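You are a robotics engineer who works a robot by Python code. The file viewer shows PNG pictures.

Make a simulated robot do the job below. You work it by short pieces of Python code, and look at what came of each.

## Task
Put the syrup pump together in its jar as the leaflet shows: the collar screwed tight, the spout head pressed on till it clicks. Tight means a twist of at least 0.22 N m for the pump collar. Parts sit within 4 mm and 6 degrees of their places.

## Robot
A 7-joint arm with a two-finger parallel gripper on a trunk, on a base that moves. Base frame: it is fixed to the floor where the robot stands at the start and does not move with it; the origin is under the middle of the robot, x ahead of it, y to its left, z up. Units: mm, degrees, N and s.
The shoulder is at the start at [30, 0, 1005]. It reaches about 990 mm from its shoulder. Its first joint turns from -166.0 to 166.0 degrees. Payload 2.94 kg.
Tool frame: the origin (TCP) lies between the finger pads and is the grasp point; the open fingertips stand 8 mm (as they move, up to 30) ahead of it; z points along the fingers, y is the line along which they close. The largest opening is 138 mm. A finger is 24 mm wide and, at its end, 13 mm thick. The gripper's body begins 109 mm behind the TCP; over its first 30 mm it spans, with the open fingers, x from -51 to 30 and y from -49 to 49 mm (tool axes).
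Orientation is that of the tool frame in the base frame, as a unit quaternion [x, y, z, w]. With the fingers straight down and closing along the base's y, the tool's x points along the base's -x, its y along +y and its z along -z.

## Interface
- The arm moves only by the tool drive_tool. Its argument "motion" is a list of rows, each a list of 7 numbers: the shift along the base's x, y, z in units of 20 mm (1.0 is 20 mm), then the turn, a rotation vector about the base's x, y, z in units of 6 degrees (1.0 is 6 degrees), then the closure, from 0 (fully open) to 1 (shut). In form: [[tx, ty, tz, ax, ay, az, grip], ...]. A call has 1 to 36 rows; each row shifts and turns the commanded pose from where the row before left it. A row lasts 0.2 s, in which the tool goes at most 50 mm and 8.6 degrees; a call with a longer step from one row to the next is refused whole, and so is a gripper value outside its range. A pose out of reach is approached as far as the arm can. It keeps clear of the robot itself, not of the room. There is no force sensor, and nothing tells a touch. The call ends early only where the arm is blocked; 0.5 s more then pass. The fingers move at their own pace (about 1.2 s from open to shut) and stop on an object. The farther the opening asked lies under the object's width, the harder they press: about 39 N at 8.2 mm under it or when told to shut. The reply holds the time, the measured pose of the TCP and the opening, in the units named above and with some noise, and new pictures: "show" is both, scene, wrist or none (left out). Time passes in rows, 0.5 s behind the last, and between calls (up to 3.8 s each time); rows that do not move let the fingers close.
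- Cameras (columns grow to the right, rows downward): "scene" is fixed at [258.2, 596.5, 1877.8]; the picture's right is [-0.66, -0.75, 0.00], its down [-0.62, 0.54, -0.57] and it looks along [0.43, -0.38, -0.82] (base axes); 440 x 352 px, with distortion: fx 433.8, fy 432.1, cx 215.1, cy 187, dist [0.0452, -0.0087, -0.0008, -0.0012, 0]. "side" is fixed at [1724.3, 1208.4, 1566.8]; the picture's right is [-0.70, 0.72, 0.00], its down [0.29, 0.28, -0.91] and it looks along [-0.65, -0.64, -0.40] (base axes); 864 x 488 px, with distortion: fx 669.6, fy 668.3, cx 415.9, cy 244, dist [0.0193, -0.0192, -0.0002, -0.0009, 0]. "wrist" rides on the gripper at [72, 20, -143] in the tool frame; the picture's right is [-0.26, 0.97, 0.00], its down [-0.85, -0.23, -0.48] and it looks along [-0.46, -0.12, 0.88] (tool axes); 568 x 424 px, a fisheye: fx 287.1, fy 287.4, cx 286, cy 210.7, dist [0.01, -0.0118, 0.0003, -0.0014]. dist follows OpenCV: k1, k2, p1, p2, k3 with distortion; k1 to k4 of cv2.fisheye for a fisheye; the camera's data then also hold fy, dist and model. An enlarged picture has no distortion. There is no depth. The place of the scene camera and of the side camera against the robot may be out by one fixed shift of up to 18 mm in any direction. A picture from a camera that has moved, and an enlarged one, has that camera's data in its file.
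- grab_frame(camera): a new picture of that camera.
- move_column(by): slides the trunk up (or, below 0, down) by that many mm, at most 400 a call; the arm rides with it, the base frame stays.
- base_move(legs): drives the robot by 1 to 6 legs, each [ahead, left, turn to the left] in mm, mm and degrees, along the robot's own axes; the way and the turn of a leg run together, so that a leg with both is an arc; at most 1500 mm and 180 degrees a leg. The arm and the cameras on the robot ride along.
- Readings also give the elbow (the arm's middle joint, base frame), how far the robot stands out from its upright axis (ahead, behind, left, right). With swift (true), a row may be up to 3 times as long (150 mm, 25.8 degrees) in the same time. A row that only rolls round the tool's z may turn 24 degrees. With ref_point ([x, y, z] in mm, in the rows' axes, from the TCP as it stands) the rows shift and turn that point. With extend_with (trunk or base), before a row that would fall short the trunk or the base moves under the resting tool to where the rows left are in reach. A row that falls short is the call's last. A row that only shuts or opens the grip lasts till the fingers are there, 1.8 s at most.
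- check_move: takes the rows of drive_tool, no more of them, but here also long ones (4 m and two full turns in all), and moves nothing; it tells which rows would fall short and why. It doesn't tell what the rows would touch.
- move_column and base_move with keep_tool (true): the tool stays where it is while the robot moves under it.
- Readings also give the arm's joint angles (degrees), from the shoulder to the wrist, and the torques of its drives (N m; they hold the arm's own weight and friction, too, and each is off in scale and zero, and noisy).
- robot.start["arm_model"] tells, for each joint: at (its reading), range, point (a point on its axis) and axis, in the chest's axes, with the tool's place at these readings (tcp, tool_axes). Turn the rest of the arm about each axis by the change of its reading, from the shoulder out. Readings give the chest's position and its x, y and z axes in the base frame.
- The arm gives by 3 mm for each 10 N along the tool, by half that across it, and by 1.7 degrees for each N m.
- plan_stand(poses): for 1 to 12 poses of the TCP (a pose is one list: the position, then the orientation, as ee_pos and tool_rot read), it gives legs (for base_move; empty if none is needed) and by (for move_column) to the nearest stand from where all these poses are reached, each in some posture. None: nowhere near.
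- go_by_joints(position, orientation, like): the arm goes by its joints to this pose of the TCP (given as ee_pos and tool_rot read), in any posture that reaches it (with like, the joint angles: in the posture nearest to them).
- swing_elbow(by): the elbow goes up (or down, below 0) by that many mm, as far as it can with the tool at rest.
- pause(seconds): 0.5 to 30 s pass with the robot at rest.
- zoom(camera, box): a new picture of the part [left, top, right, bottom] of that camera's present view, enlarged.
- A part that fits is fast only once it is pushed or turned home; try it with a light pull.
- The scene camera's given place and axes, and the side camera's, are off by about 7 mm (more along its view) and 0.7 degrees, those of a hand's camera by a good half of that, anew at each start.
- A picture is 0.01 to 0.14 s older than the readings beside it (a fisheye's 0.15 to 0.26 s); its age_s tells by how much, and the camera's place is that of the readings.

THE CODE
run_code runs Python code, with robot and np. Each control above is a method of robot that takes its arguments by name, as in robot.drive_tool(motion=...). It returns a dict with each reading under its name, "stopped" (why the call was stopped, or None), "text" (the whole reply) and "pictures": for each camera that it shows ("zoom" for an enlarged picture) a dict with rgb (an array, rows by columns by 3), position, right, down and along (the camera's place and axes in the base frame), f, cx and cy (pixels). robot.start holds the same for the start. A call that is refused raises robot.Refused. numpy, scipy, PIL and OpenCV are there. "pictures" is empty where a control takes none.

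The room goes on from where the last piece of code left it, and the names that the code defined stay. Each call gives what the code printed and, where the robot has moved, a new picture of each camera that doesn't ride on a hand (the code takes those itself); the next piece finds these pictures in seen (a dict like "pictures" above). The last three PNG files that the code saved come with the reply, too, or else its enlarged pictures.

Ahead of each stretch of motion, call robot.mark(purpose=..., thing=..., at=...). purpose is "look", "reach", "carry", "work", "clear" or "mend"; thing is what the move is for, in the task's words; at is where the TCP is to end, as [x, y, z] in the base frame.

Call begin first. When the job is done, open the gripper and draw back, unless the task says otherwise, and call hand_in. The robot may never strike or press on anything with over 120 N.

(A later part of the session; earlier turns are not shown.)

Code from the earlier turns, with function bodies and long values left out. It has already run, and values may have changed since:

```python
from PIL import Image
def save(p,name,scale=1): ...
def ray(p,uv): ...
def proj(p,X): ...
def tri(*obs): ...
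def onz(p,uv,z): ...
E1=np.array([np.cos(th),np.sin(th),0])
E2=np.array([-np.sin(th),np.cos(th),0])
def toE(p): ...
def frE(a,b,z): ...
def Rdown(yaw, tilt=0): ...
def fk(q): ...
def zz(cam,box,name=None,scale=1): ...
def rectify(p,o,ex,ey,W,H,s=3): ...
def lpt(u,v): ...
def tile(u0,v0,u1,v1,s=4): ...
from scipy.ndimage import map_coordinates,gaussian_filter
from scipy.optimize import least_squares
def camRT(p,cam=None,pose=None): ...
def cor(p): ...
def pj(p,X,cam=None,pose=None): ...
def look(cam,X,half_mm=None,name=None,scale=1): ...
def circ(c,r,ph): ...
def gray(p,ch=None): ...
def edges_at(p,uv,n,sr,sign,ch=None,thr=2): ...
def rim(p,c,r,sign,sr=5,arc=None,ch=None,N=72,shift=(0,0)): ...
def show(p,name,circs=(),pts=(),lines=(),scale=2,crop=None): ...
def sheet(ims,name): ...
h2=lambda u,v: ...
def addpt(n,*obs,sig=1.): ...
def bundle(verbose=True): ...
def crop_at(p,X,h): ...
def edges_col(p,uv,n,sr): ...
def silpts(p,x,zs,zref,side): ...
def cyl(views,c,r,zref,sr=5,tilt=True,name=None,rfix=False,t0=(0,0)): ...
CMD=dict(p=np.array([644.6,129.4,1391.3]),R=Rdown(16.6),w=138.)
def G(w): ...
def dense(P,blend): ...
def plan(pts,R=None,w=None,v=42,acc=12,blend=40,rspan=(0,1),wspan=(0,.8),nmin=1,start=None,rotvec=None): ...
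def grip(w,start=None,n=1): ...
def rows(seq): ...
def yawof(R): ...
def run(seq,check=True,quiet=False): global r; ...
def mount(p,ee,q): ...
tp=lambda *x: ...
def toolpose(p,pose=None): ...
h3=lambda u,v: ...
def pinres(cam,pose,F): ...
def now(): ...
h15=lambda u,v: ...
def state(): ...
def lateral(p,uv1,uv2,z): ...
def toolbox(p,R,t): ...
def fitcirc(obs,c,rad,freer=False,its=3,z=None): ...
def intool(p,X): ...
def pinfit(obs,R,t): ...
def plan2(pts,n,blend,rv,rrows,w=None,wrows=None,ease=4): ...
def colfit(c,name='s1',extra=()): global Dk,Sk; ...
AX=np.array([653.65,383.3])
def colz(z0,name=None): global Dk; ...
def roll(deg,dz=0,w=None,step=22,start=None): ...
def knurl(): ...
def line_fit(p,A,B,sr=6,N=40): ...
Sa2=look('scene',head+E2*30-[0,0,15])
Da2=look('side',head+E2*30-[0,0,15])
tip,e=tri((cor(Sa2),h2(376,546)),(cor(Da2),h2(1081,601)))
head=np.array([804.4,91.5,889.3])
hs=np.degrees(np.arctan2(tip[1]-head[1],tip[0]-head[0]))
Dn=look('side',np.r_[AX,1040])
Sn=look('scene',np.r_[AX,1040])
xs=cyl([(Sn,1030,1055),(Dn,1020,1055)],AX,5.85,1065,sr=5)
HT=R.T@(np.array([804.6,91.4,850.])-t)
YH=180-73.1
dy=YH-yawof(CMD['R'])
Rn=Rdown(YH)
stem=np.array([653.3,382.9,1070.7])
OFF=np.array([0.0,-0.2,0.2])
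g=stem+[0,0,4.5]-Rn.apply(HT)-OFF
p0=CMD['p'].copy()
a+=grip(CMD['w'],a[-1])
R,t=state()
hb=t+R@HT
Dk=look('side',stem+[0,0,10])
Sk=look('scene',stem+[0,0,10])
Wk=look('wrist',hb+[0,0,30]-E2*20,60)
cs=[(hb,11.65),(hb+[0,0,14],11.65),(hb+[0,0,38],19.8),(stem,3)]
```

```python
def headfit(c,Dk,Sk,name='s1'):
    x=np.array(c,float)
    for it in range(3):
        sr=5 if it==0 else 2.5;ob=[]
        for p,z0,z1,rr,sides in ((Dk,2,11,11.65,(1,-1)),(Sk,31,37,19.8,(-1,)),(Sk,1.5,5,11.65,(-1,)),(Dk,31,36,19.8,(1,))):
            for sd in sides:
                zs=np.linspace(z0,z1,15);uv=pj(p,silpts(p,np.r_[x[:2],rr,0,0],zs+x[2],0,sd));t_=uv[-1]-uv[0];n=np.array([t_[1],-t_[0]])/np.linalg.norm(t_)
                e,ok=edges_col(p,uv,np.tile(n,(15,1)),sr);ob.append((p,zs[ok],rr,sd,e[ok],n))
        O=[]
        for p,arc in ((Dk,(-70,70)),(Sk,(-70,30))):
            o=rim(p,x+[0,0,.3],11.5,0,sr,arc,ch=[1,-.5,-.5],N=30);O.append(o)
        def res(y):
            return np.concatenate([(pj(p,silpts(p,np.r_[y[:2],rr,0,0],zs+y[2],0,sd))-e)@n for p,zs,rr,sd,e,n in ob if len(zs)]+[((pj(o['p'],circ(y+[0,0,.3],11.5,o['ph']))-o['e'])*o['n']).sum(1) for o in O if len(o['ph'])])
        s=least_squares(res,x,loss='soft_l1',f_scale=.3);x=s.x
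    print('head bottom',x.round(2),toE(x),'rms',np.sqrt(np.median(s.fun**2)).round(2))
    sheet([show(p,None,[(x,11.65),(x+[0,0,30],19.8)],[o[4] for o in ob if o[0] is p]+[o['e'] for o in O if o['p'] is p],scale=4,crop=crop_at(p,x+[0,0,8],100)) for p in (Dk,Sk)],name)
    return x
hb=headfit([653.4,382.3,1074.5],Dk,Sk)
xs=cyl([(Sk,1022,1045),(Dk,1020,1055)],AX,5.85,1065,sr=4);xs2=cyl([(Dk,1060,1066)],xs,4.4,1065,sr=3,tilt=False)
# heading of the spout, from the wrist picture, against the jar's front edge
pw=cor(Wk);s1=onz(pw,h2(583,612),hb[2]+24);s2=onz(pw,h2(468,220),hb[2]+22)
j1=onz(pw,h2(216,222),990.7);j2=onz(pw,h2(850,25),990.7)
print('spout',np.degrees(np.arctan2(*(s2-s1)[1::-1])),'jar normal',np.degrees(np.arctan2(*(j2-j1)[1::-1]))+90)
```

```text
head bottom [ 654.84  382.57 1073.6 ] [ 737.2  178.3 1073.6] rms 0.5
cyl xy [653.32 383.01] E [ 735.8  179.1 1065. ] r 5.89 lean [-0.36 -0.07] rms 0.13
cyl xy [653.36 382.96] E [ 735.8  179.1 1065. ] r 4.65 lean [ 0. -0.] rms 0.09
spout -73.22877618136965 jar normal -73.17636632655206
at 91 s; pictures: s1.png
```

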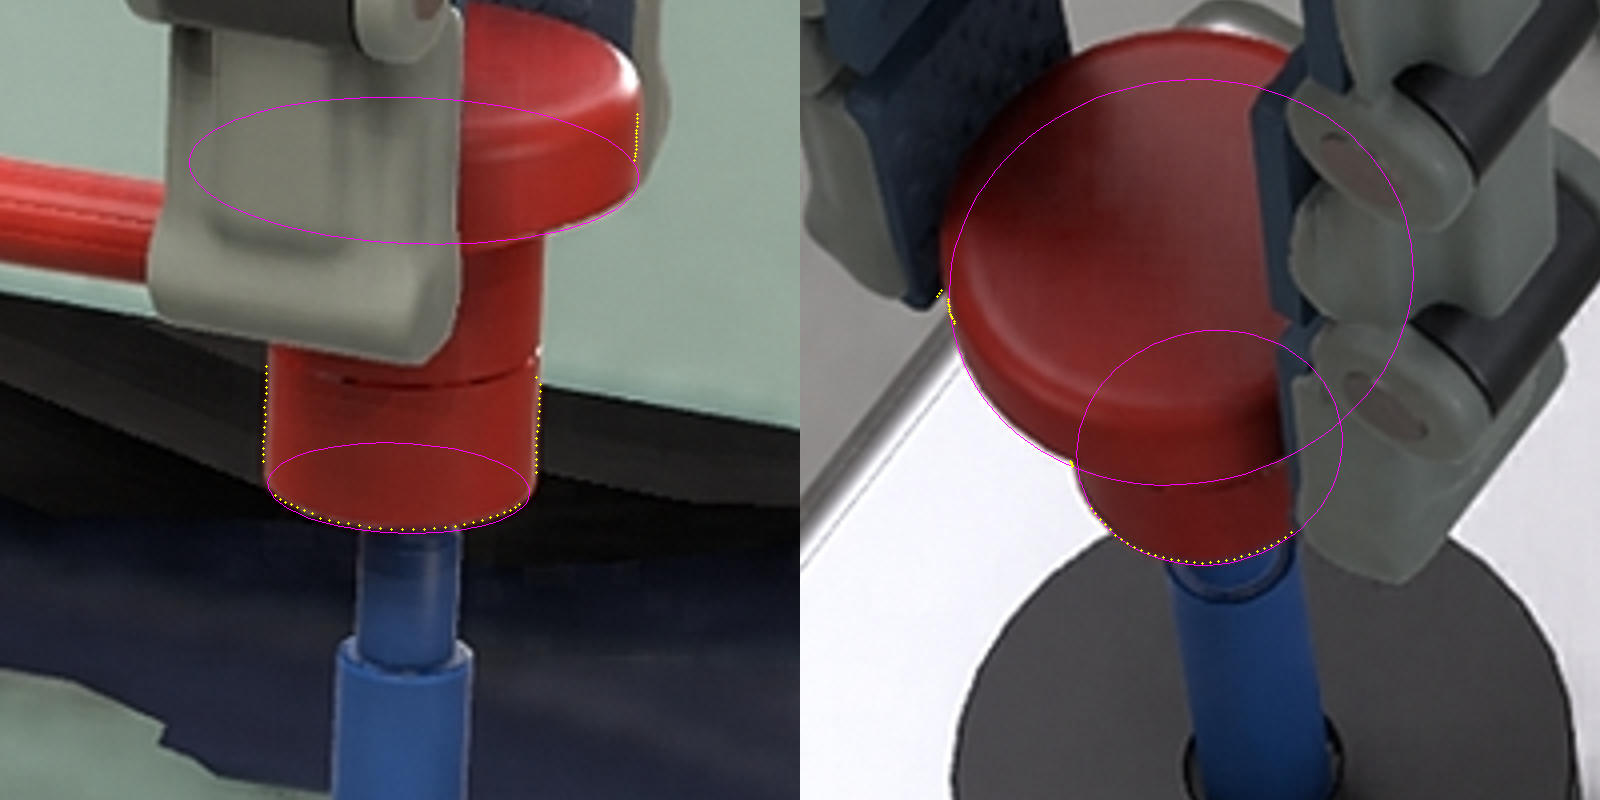

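```python
robot.mark(purpose="work",thing="spout head",at=[653,383,1108])
p0=CMD['p'].copy();ZH0=(CMD['p'][2],1073.6)
a=[dict(CMD,p=p0+[-1.25,0.3,-0.8])]
a+=plan([p0+[-1.25,0.3,-17]],start=a[-1],v=4,acc=2)
run(a+grip(CMD['w'],a[-1]))
R,t=state()
Dk=look('side',stem+[0,0,-10]);Sk=look('scene',stem+[0,0,-10])
exp=ZH0[1]+CMD['p'][2]-ZH0[0];print('free would be',exp)
sheet([show(p,None,[(np.r_[stem[:2],exp],11.65),(np.r_[stem[:2],1058],5.8)],scale=3,crop=crop_at(p,stem+[0,0,-10],150)) for p in (Dk,Sk)],'s2')
```

```text
t 92.8 stopped None ee [652.7, 383.5, 1113.4] err [-0.1  0.2  4.7] rot err [ 0.05 -0.32 -0.23] width 39.7
   q [-20.1, 25.2, 10.0, 84.2, -4.7, 70.8, -59.4] tq [0.19, -11.31, 1.22, -3.77, -0.09, -0.08, -0.01] chest [244.5, 10.2, 1154.9]
tool [ 651.88  385.1  1112.92] lean/yaw [-0.05 -0.27 -0.39] off [-0.95  1.78  4.24]
free would be 1056.6000000000001
at 93 s; pictures: scene, side, s2.png
```

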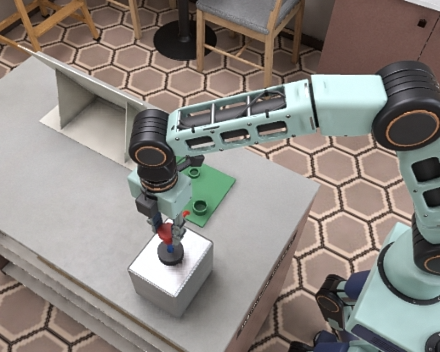

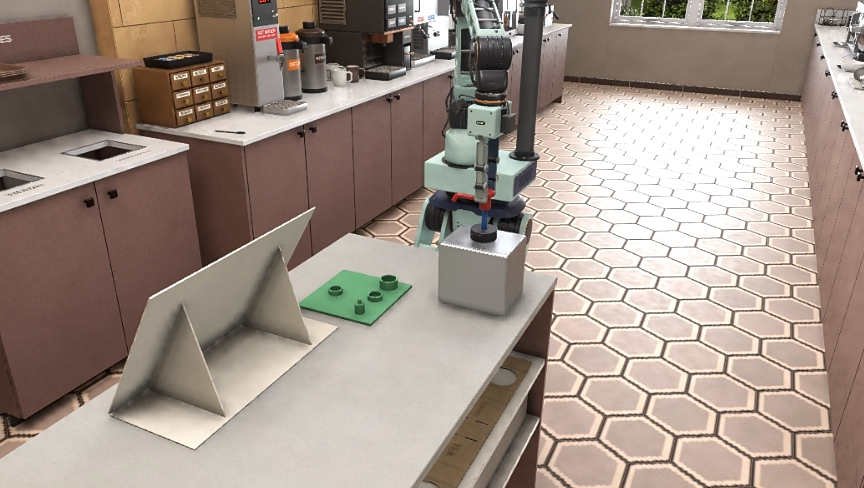

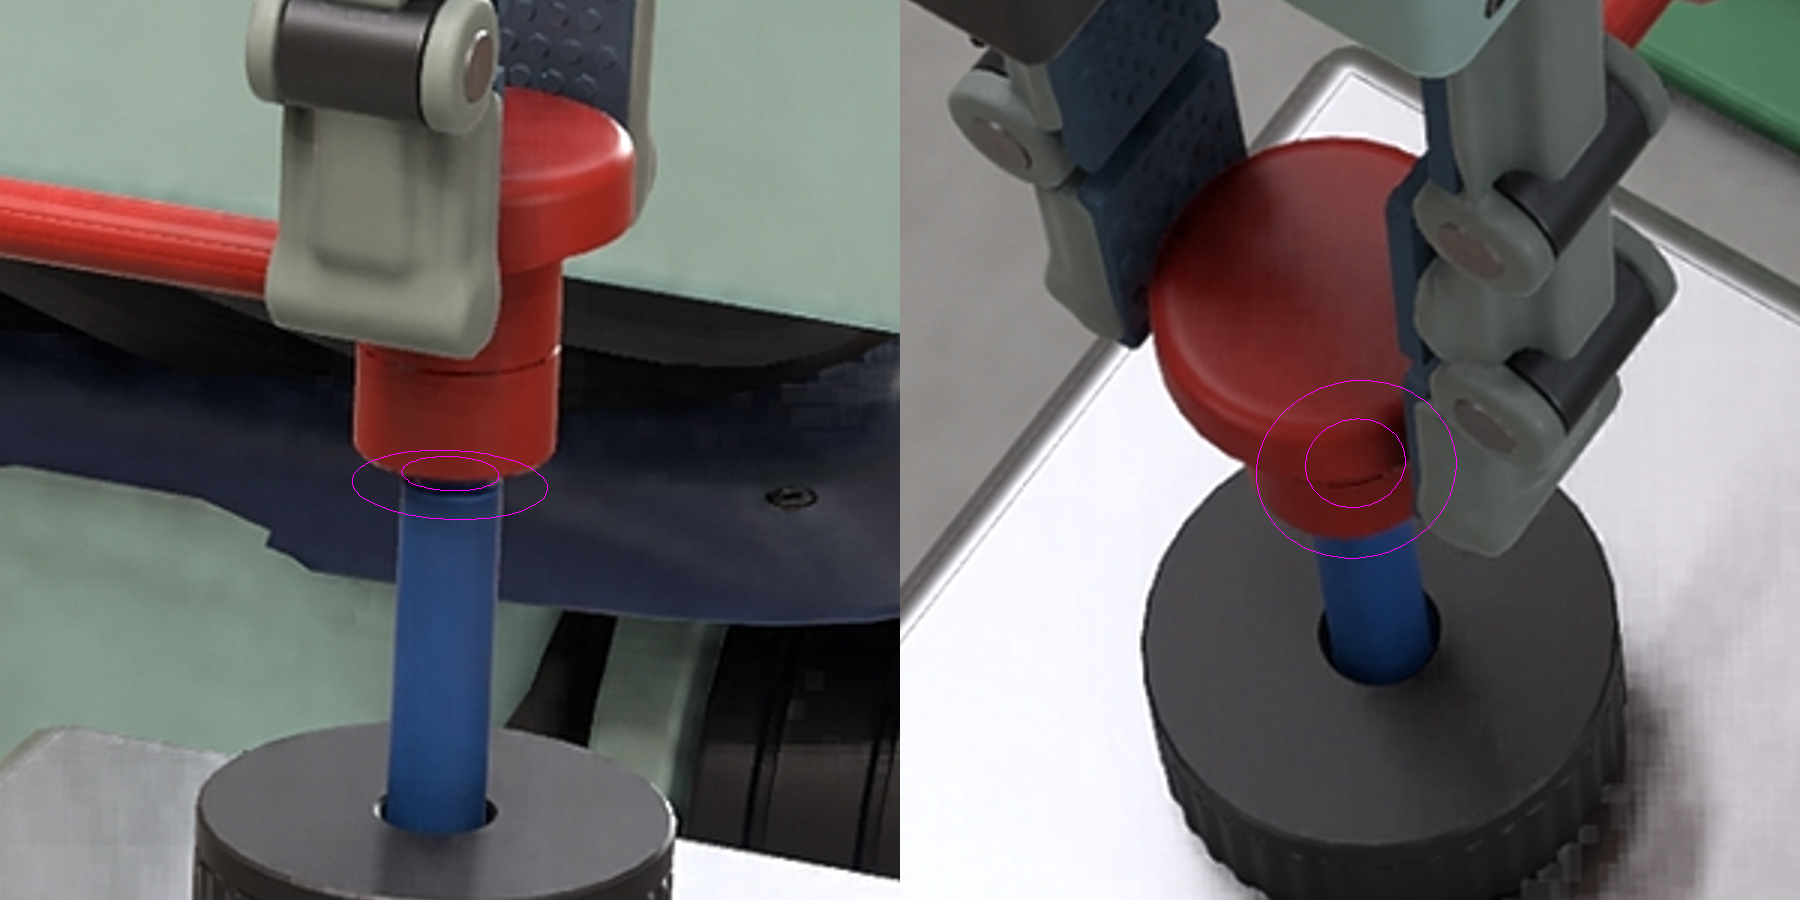

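```python
def headz(z0,name=None):
    Dk=look('side',stem+[0,0,-10]);g=gray(Dk,[1,-.5,-.5]);zs=np.arange(z0-9,z0+9,.05);sc=[]
    t_=camRT(Dk)[1];a0=np.arctan2(t_[1]-stem[1],t_[0]-stem[0]);ph=a0+np.radians(np.linspace(-55,55,40))
    for z in zs:
        uv=pj(Dk,circ(np.r_[stem[:2],z],11.5,ph));sc.append(np.mean(map_coordinates(g,[uv[:,1]-1,uv[:,0]],order=1)-map_coordinates(g,[uv[:,1]+1,uv[:,0]],order=1)))
    z=zs[np.argmax(sc)];print('head bottom z',round(z,2))
    if name: show(Dk,name,[(np.r_[stem[:2],z],11.5)],scale=3,crop=crop_at(Dk,stem+[0,0,-10],150))
    return z
headz(1060)
robot.mark(purpose="work",thing="spout head",at=[653,383,1108])
a=plan([CMD['p']+[0,0,-7]],v=2.5,acc=2)
run(a+grip(CMD['w'],a[-1]))
R,t=state();headz(1059,'s1')
```

```text
head bottom z 1061.55
t 93.8 stopped None ee [651.7, 383.5, 1109.4] err [-1.1  0.2  7.7] rot err [ 0.05 -0.32 -0.07] width 39.7
   q [-20.1, 25.4, 10.0, 84.6, -4.8, 70.0, -59.3] tq [-0.35, -7.43, 1.19, -1.85, -0.03, -0.32, 0.07] chest [244.6, 9.2, 1155.0]
tool [ 651.61  385.17 1108.37] lean/yaw [ 0.06 -0.34 -0.27] off [-1.21  1.85  6.69]
head bottom z 1057.25
at 94 s; pictures: scene, side, s1.png
```

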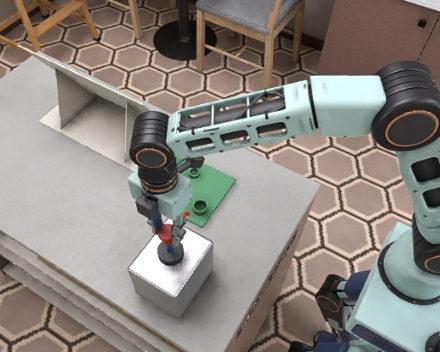

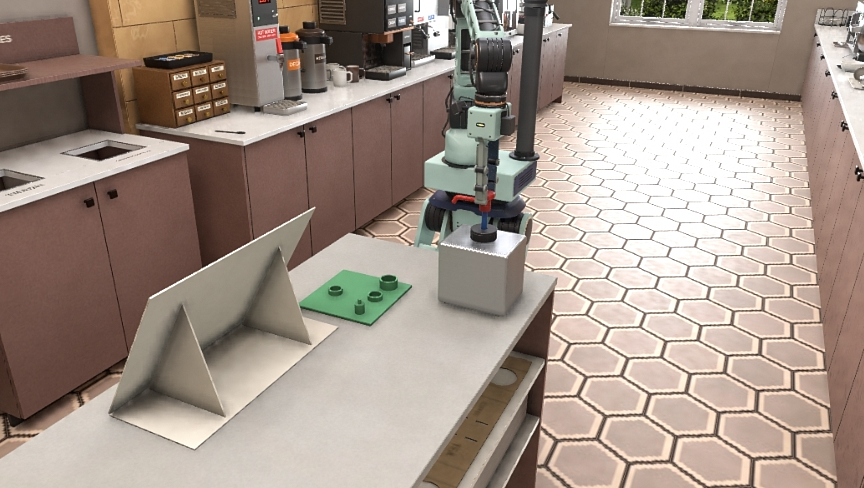

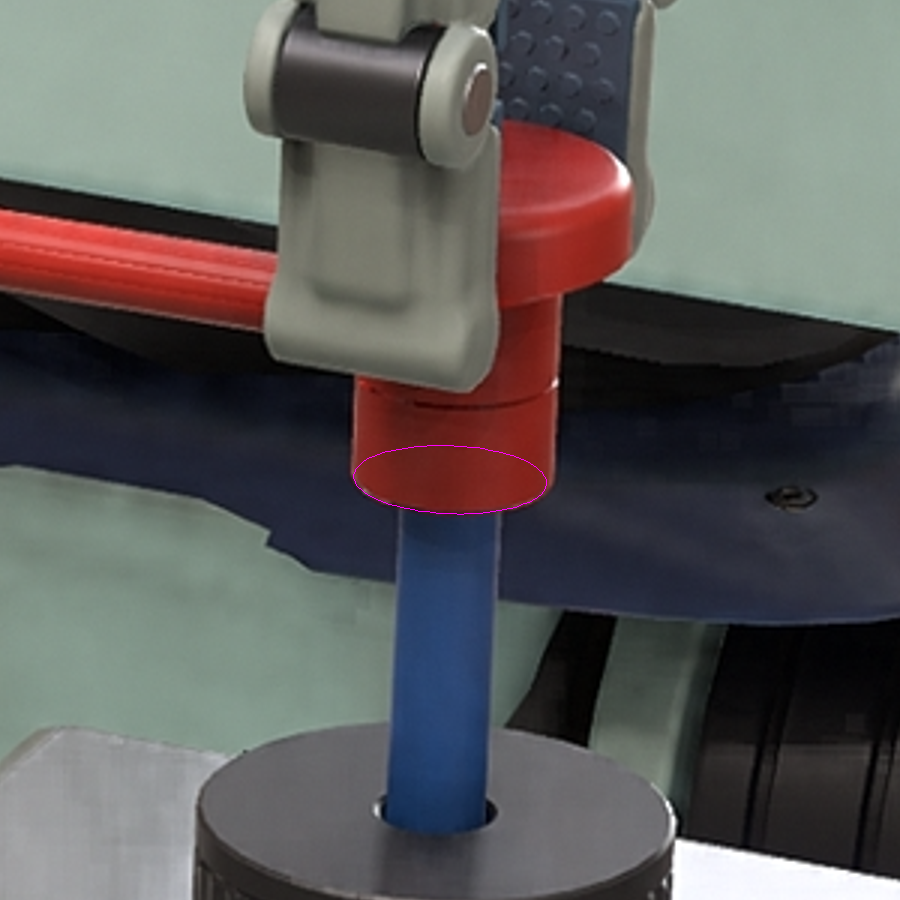

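```python
robot.mark(purpose="work",thing="spout head",at=[653,383,1111])
a=plan([CMD['p']+[0,0,8.2+3.0]],v=4,acc=3)
run(a+grip(CMD['w'],a[-1]))
R,t=state();print('free would be',ZH0[1]+CMD['p'][2]-ZH0[0]);headz(1059,'s1')
```

```text
t 94.9 stopped None ee [652.1, 382.2, 1112.0] err [-0.7 -1.1 -0.9] rot err [-0.14 -0.18 -0.23] width 39.7
   q [-20.0, 25.2, 10.1, 84.2, -4.6, 70.9, -59.4] tq [0.26, -16.45, 1.53, -7.72, -0.06, 0.09, 0.04] chest [245.5, 11.2, 1154.9]
tool [ 653.44  384.86 1112.16] lean/yaw [-0.03 -0.05 -0.31] off [ 0.62  1.53 -0.72]
free would be 1060.8
head bottom z 1060.65
at 95 s; pictures: scene, side, s1.png
```

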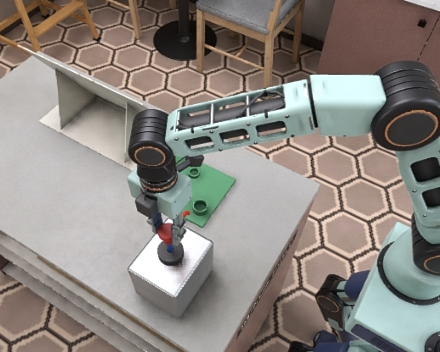

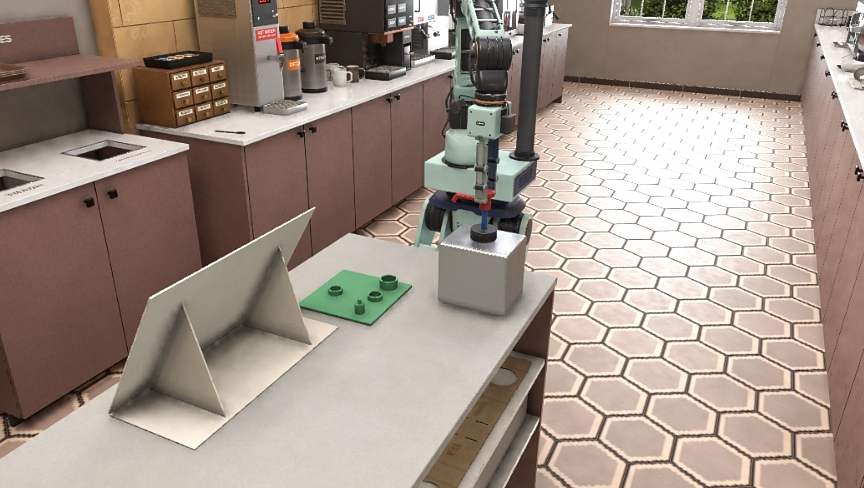

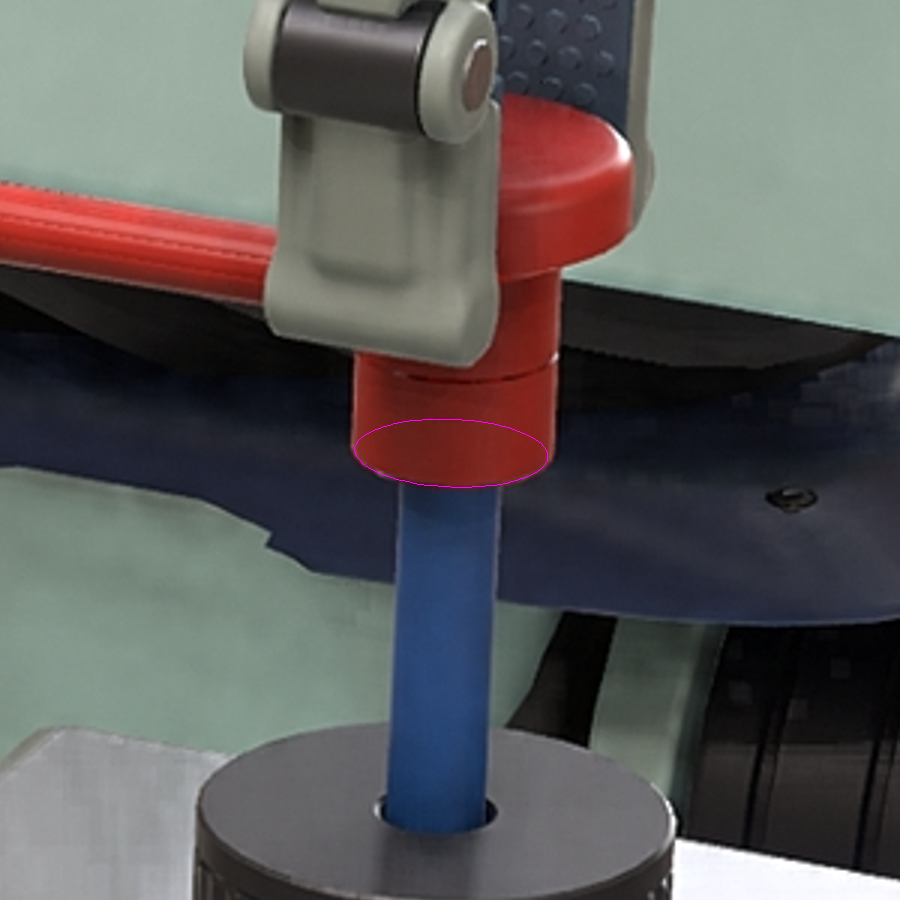

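```python
Dnow=look('side',stem+[0,0,-10])
ims=[]
for p in (Dk,Dnow):
    q=dict(p,rgb=(255*(p['rgb']/255.)**.6).astype(np.uint8));ims.append(show(q,None,scale=10,crop=crop_at(p,np.r_[stem[:2],1057],36)))
sheet(ims,'s1')
```

```text
at 95 s; pictures: s1.png
```

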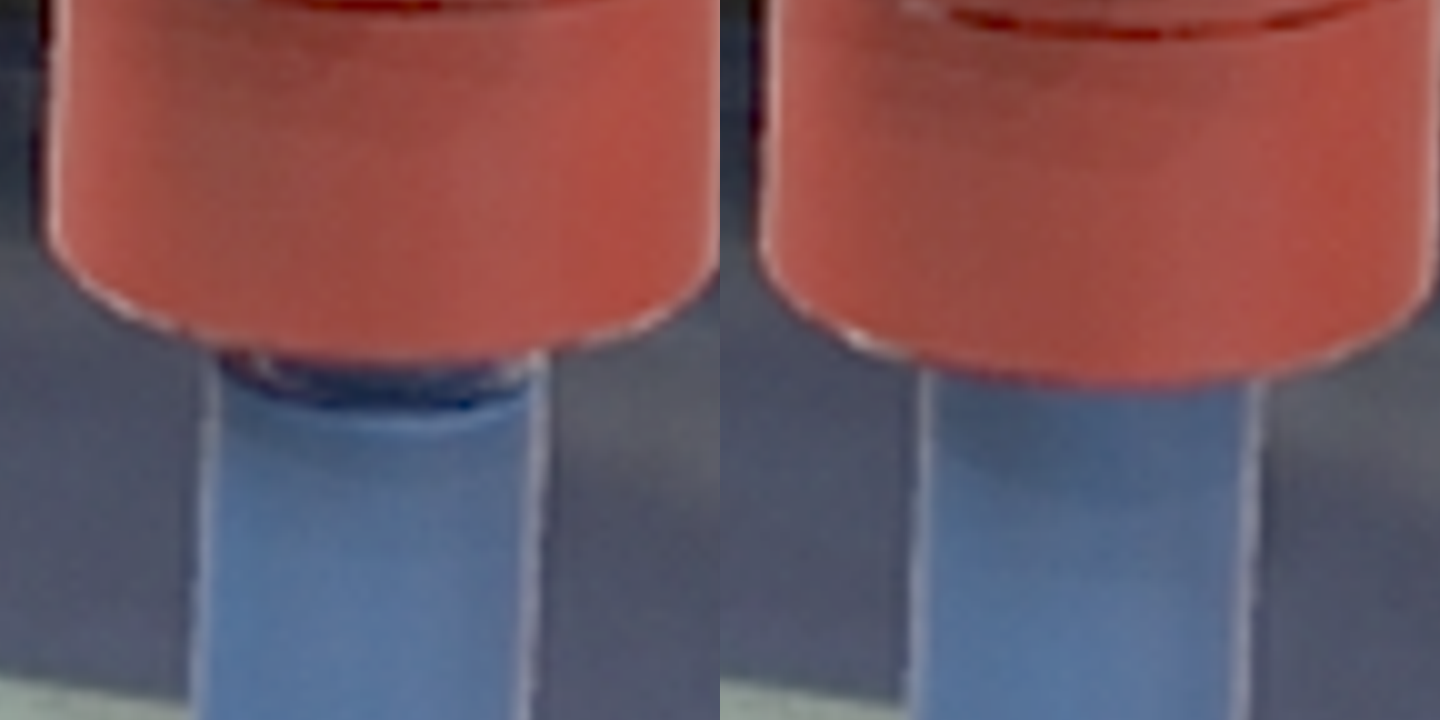

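```python
robot.mark(purpose="work",thing="spout head",at=[653,383,1108])
run(plan([CMD['p']+[0,0,-4.2]],v=3,acc=3),quiet=True)
robot.mark(purpose="clear",thing="spout head",at=[600,345,1230])
a=grip(62);p0=CMD['p'].copy()
a+=plan([p0+[0,0,70],p0+[0,0,125]-E1*60-E2*20],start=a[-1],w=110,blend=35,acc=9,wspan=(.15,.9))
run(a+grip(110,a[-1]))
zb=headz(1058)
Df=look('side',stem+[0,0,-50],130,'Df',1.5);Sf=look('scene',stem+[0,0,-40],120,'Sf',2);Wf=look('wrist',stem-E2*15,110,'Wf',1.5)
colz(1014)
```

```text
t 98.5 stopped None ee [600.6, 347.7, 1233.2] err [-0.5  0.8 -0.5] rot err [-0.32 -0.05 -0.07] width 109.6
   q [-19.4, 12.7, 11.3, 82.0, -2.7, 85.7, -59.5] tq [0.17, -12.19, 1.22, -7.82, -0.09, 0.14, -0.03] chest [245.4, 11.2, 1155.0]
head bottom z 1057.65
collar top z 1013.7
at 98 s; pictures: scene, side, Df.png, Sf.png, Wf.png
```

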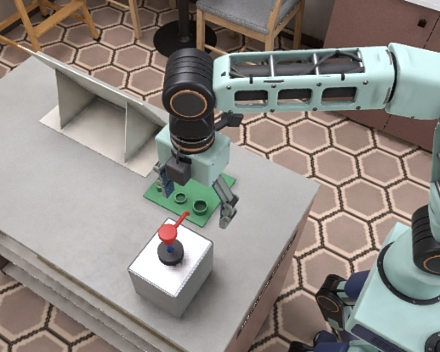

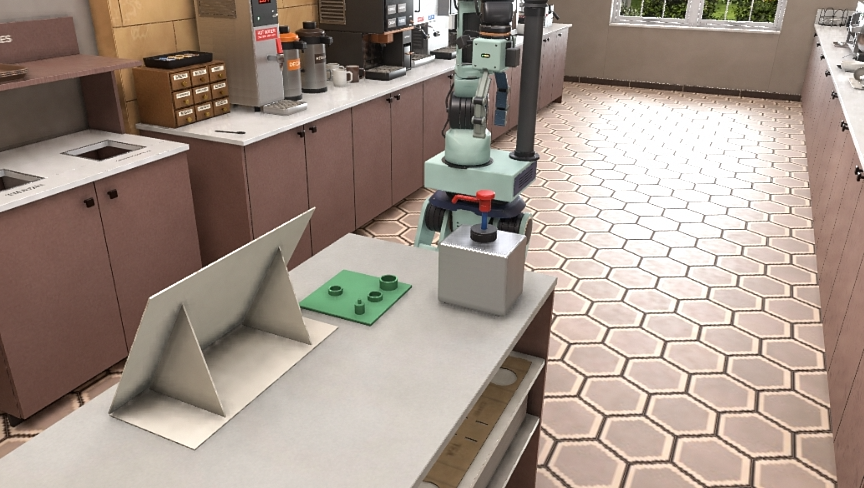

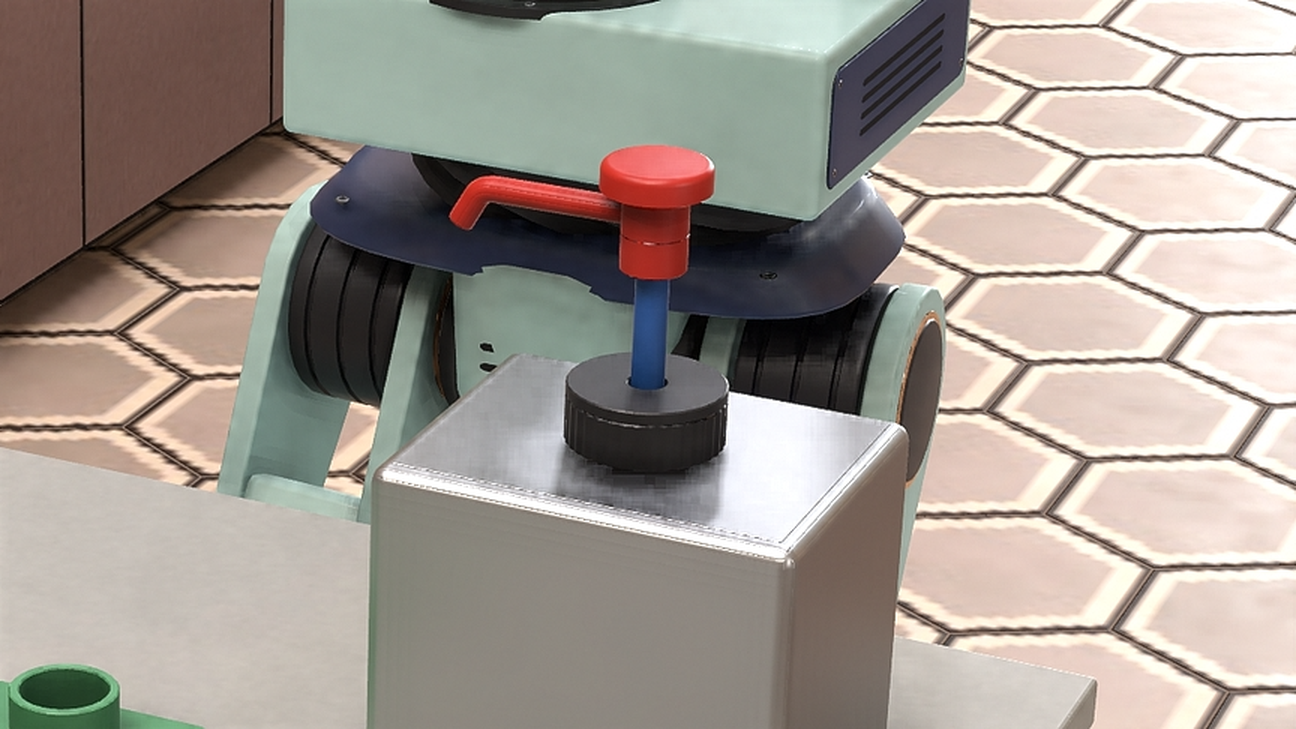

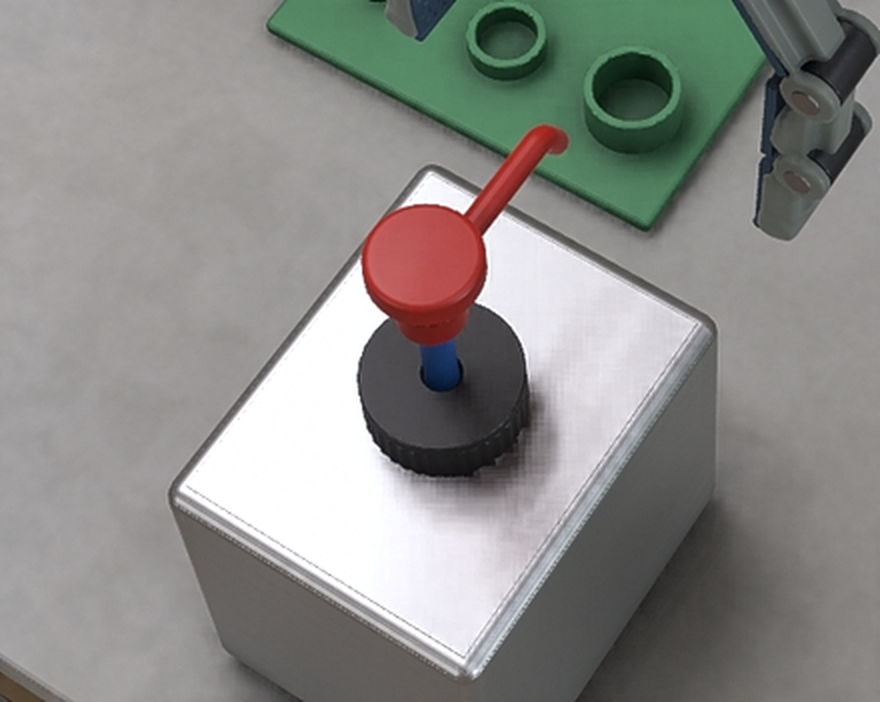

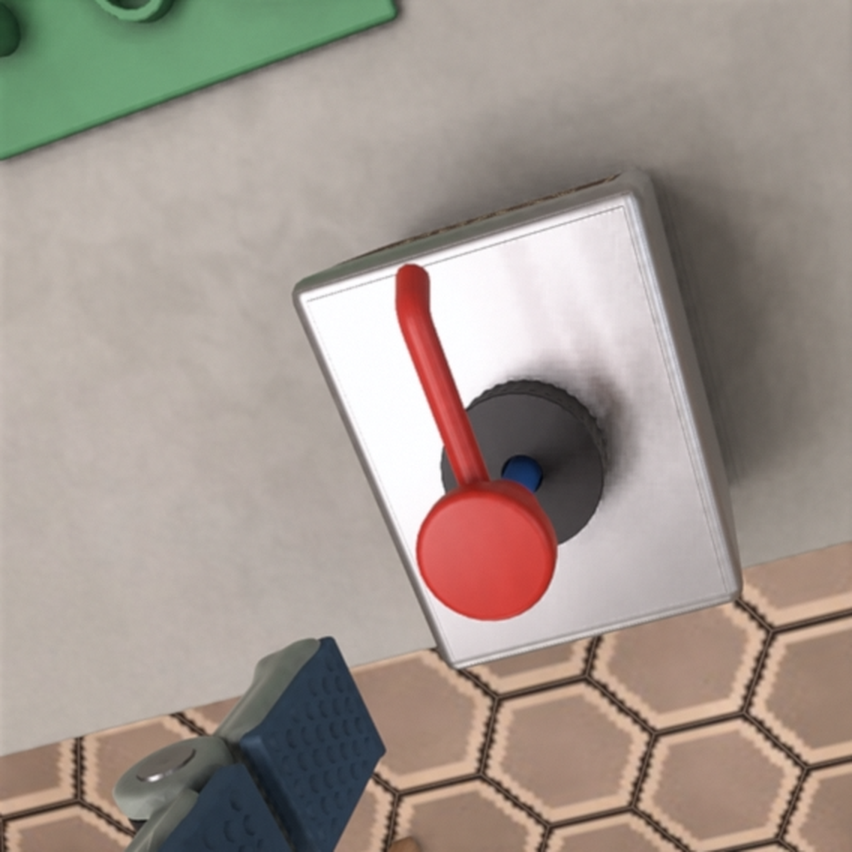

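```python
pw=cor(Wf);s1=onz(pw,h15(471,480),1081.5);s2=onz(pw,h15(415,318),1080)
j1=onz(pw,h15(307,301),990.7);j2=onz(pw,h15(623,206),990.7)
print('spout',np.degrees(np.arctan2(*(s2-s1)[1::-1])).round(1),'jar normal',(np.degrees(np.arctan2(*(j2-j1)[1::-1]))+90).round(1))
Dz=look('side',stem+[0,0,-20]);Sz=look('scene',stem+[0,0,-20])
cyl([(Dz,1020,1052),(Sz,1020,1032)],AX,5.85,1040,sr=4)
A=robot.start['pictures']['side']['rgb'][190:460,100:560];B=robot.grab_frame(camera='side')['pictures']['side']['rgb'][190:460,100:560]
Image.fromarray(((A.astype(int)+B)//2).astype(np.uint8)).resize((1380,810),Image.BICUBIC).save('s1.png')
```

```text
spout -74.0 jar normal -73.1
cyl xy [653.28 383.32] E [ 735.9  179.4 1040. ] r 5.92 lean [-1.23 -0.37] rms 0.2
at 98 s; pictures: s1.png
```

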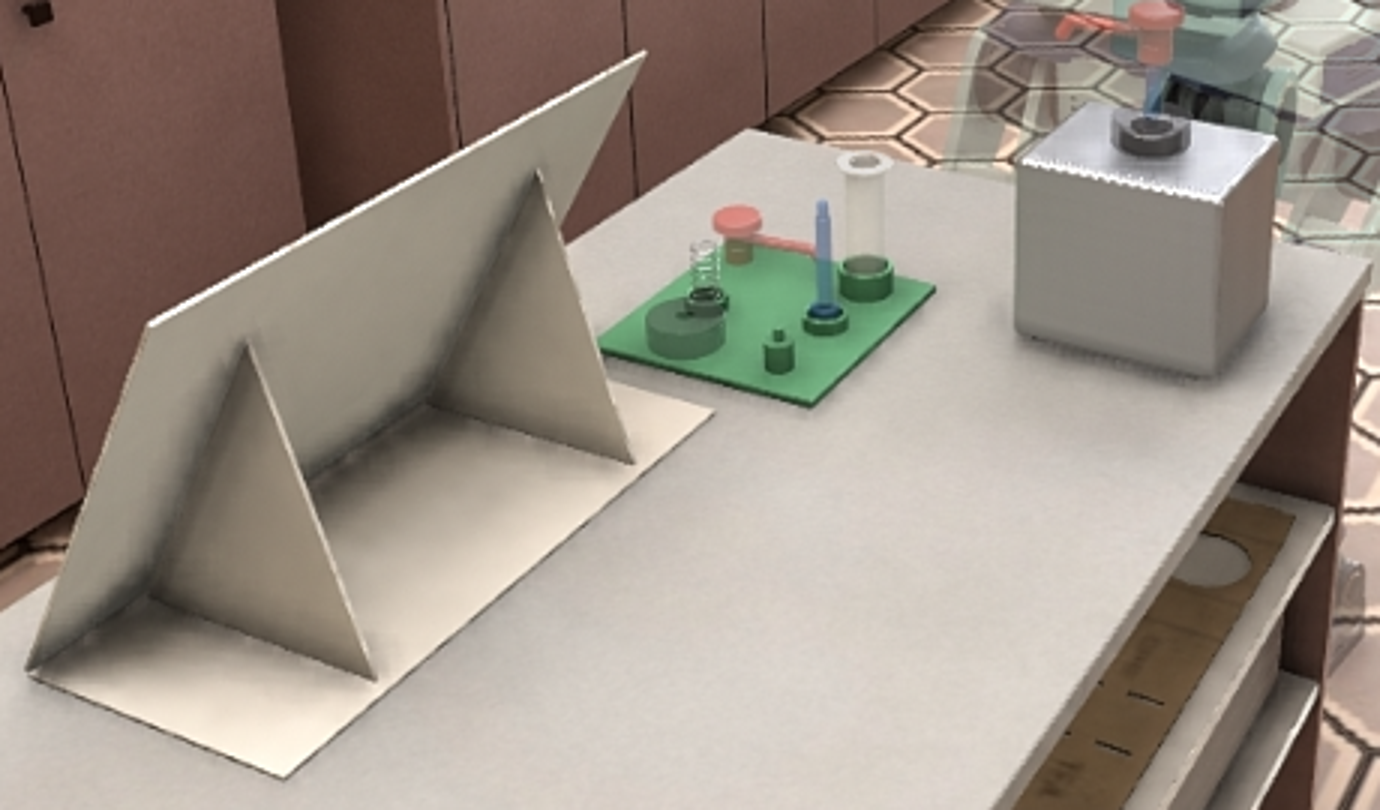

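Request:
hand_in()

```text
Handed in.
```

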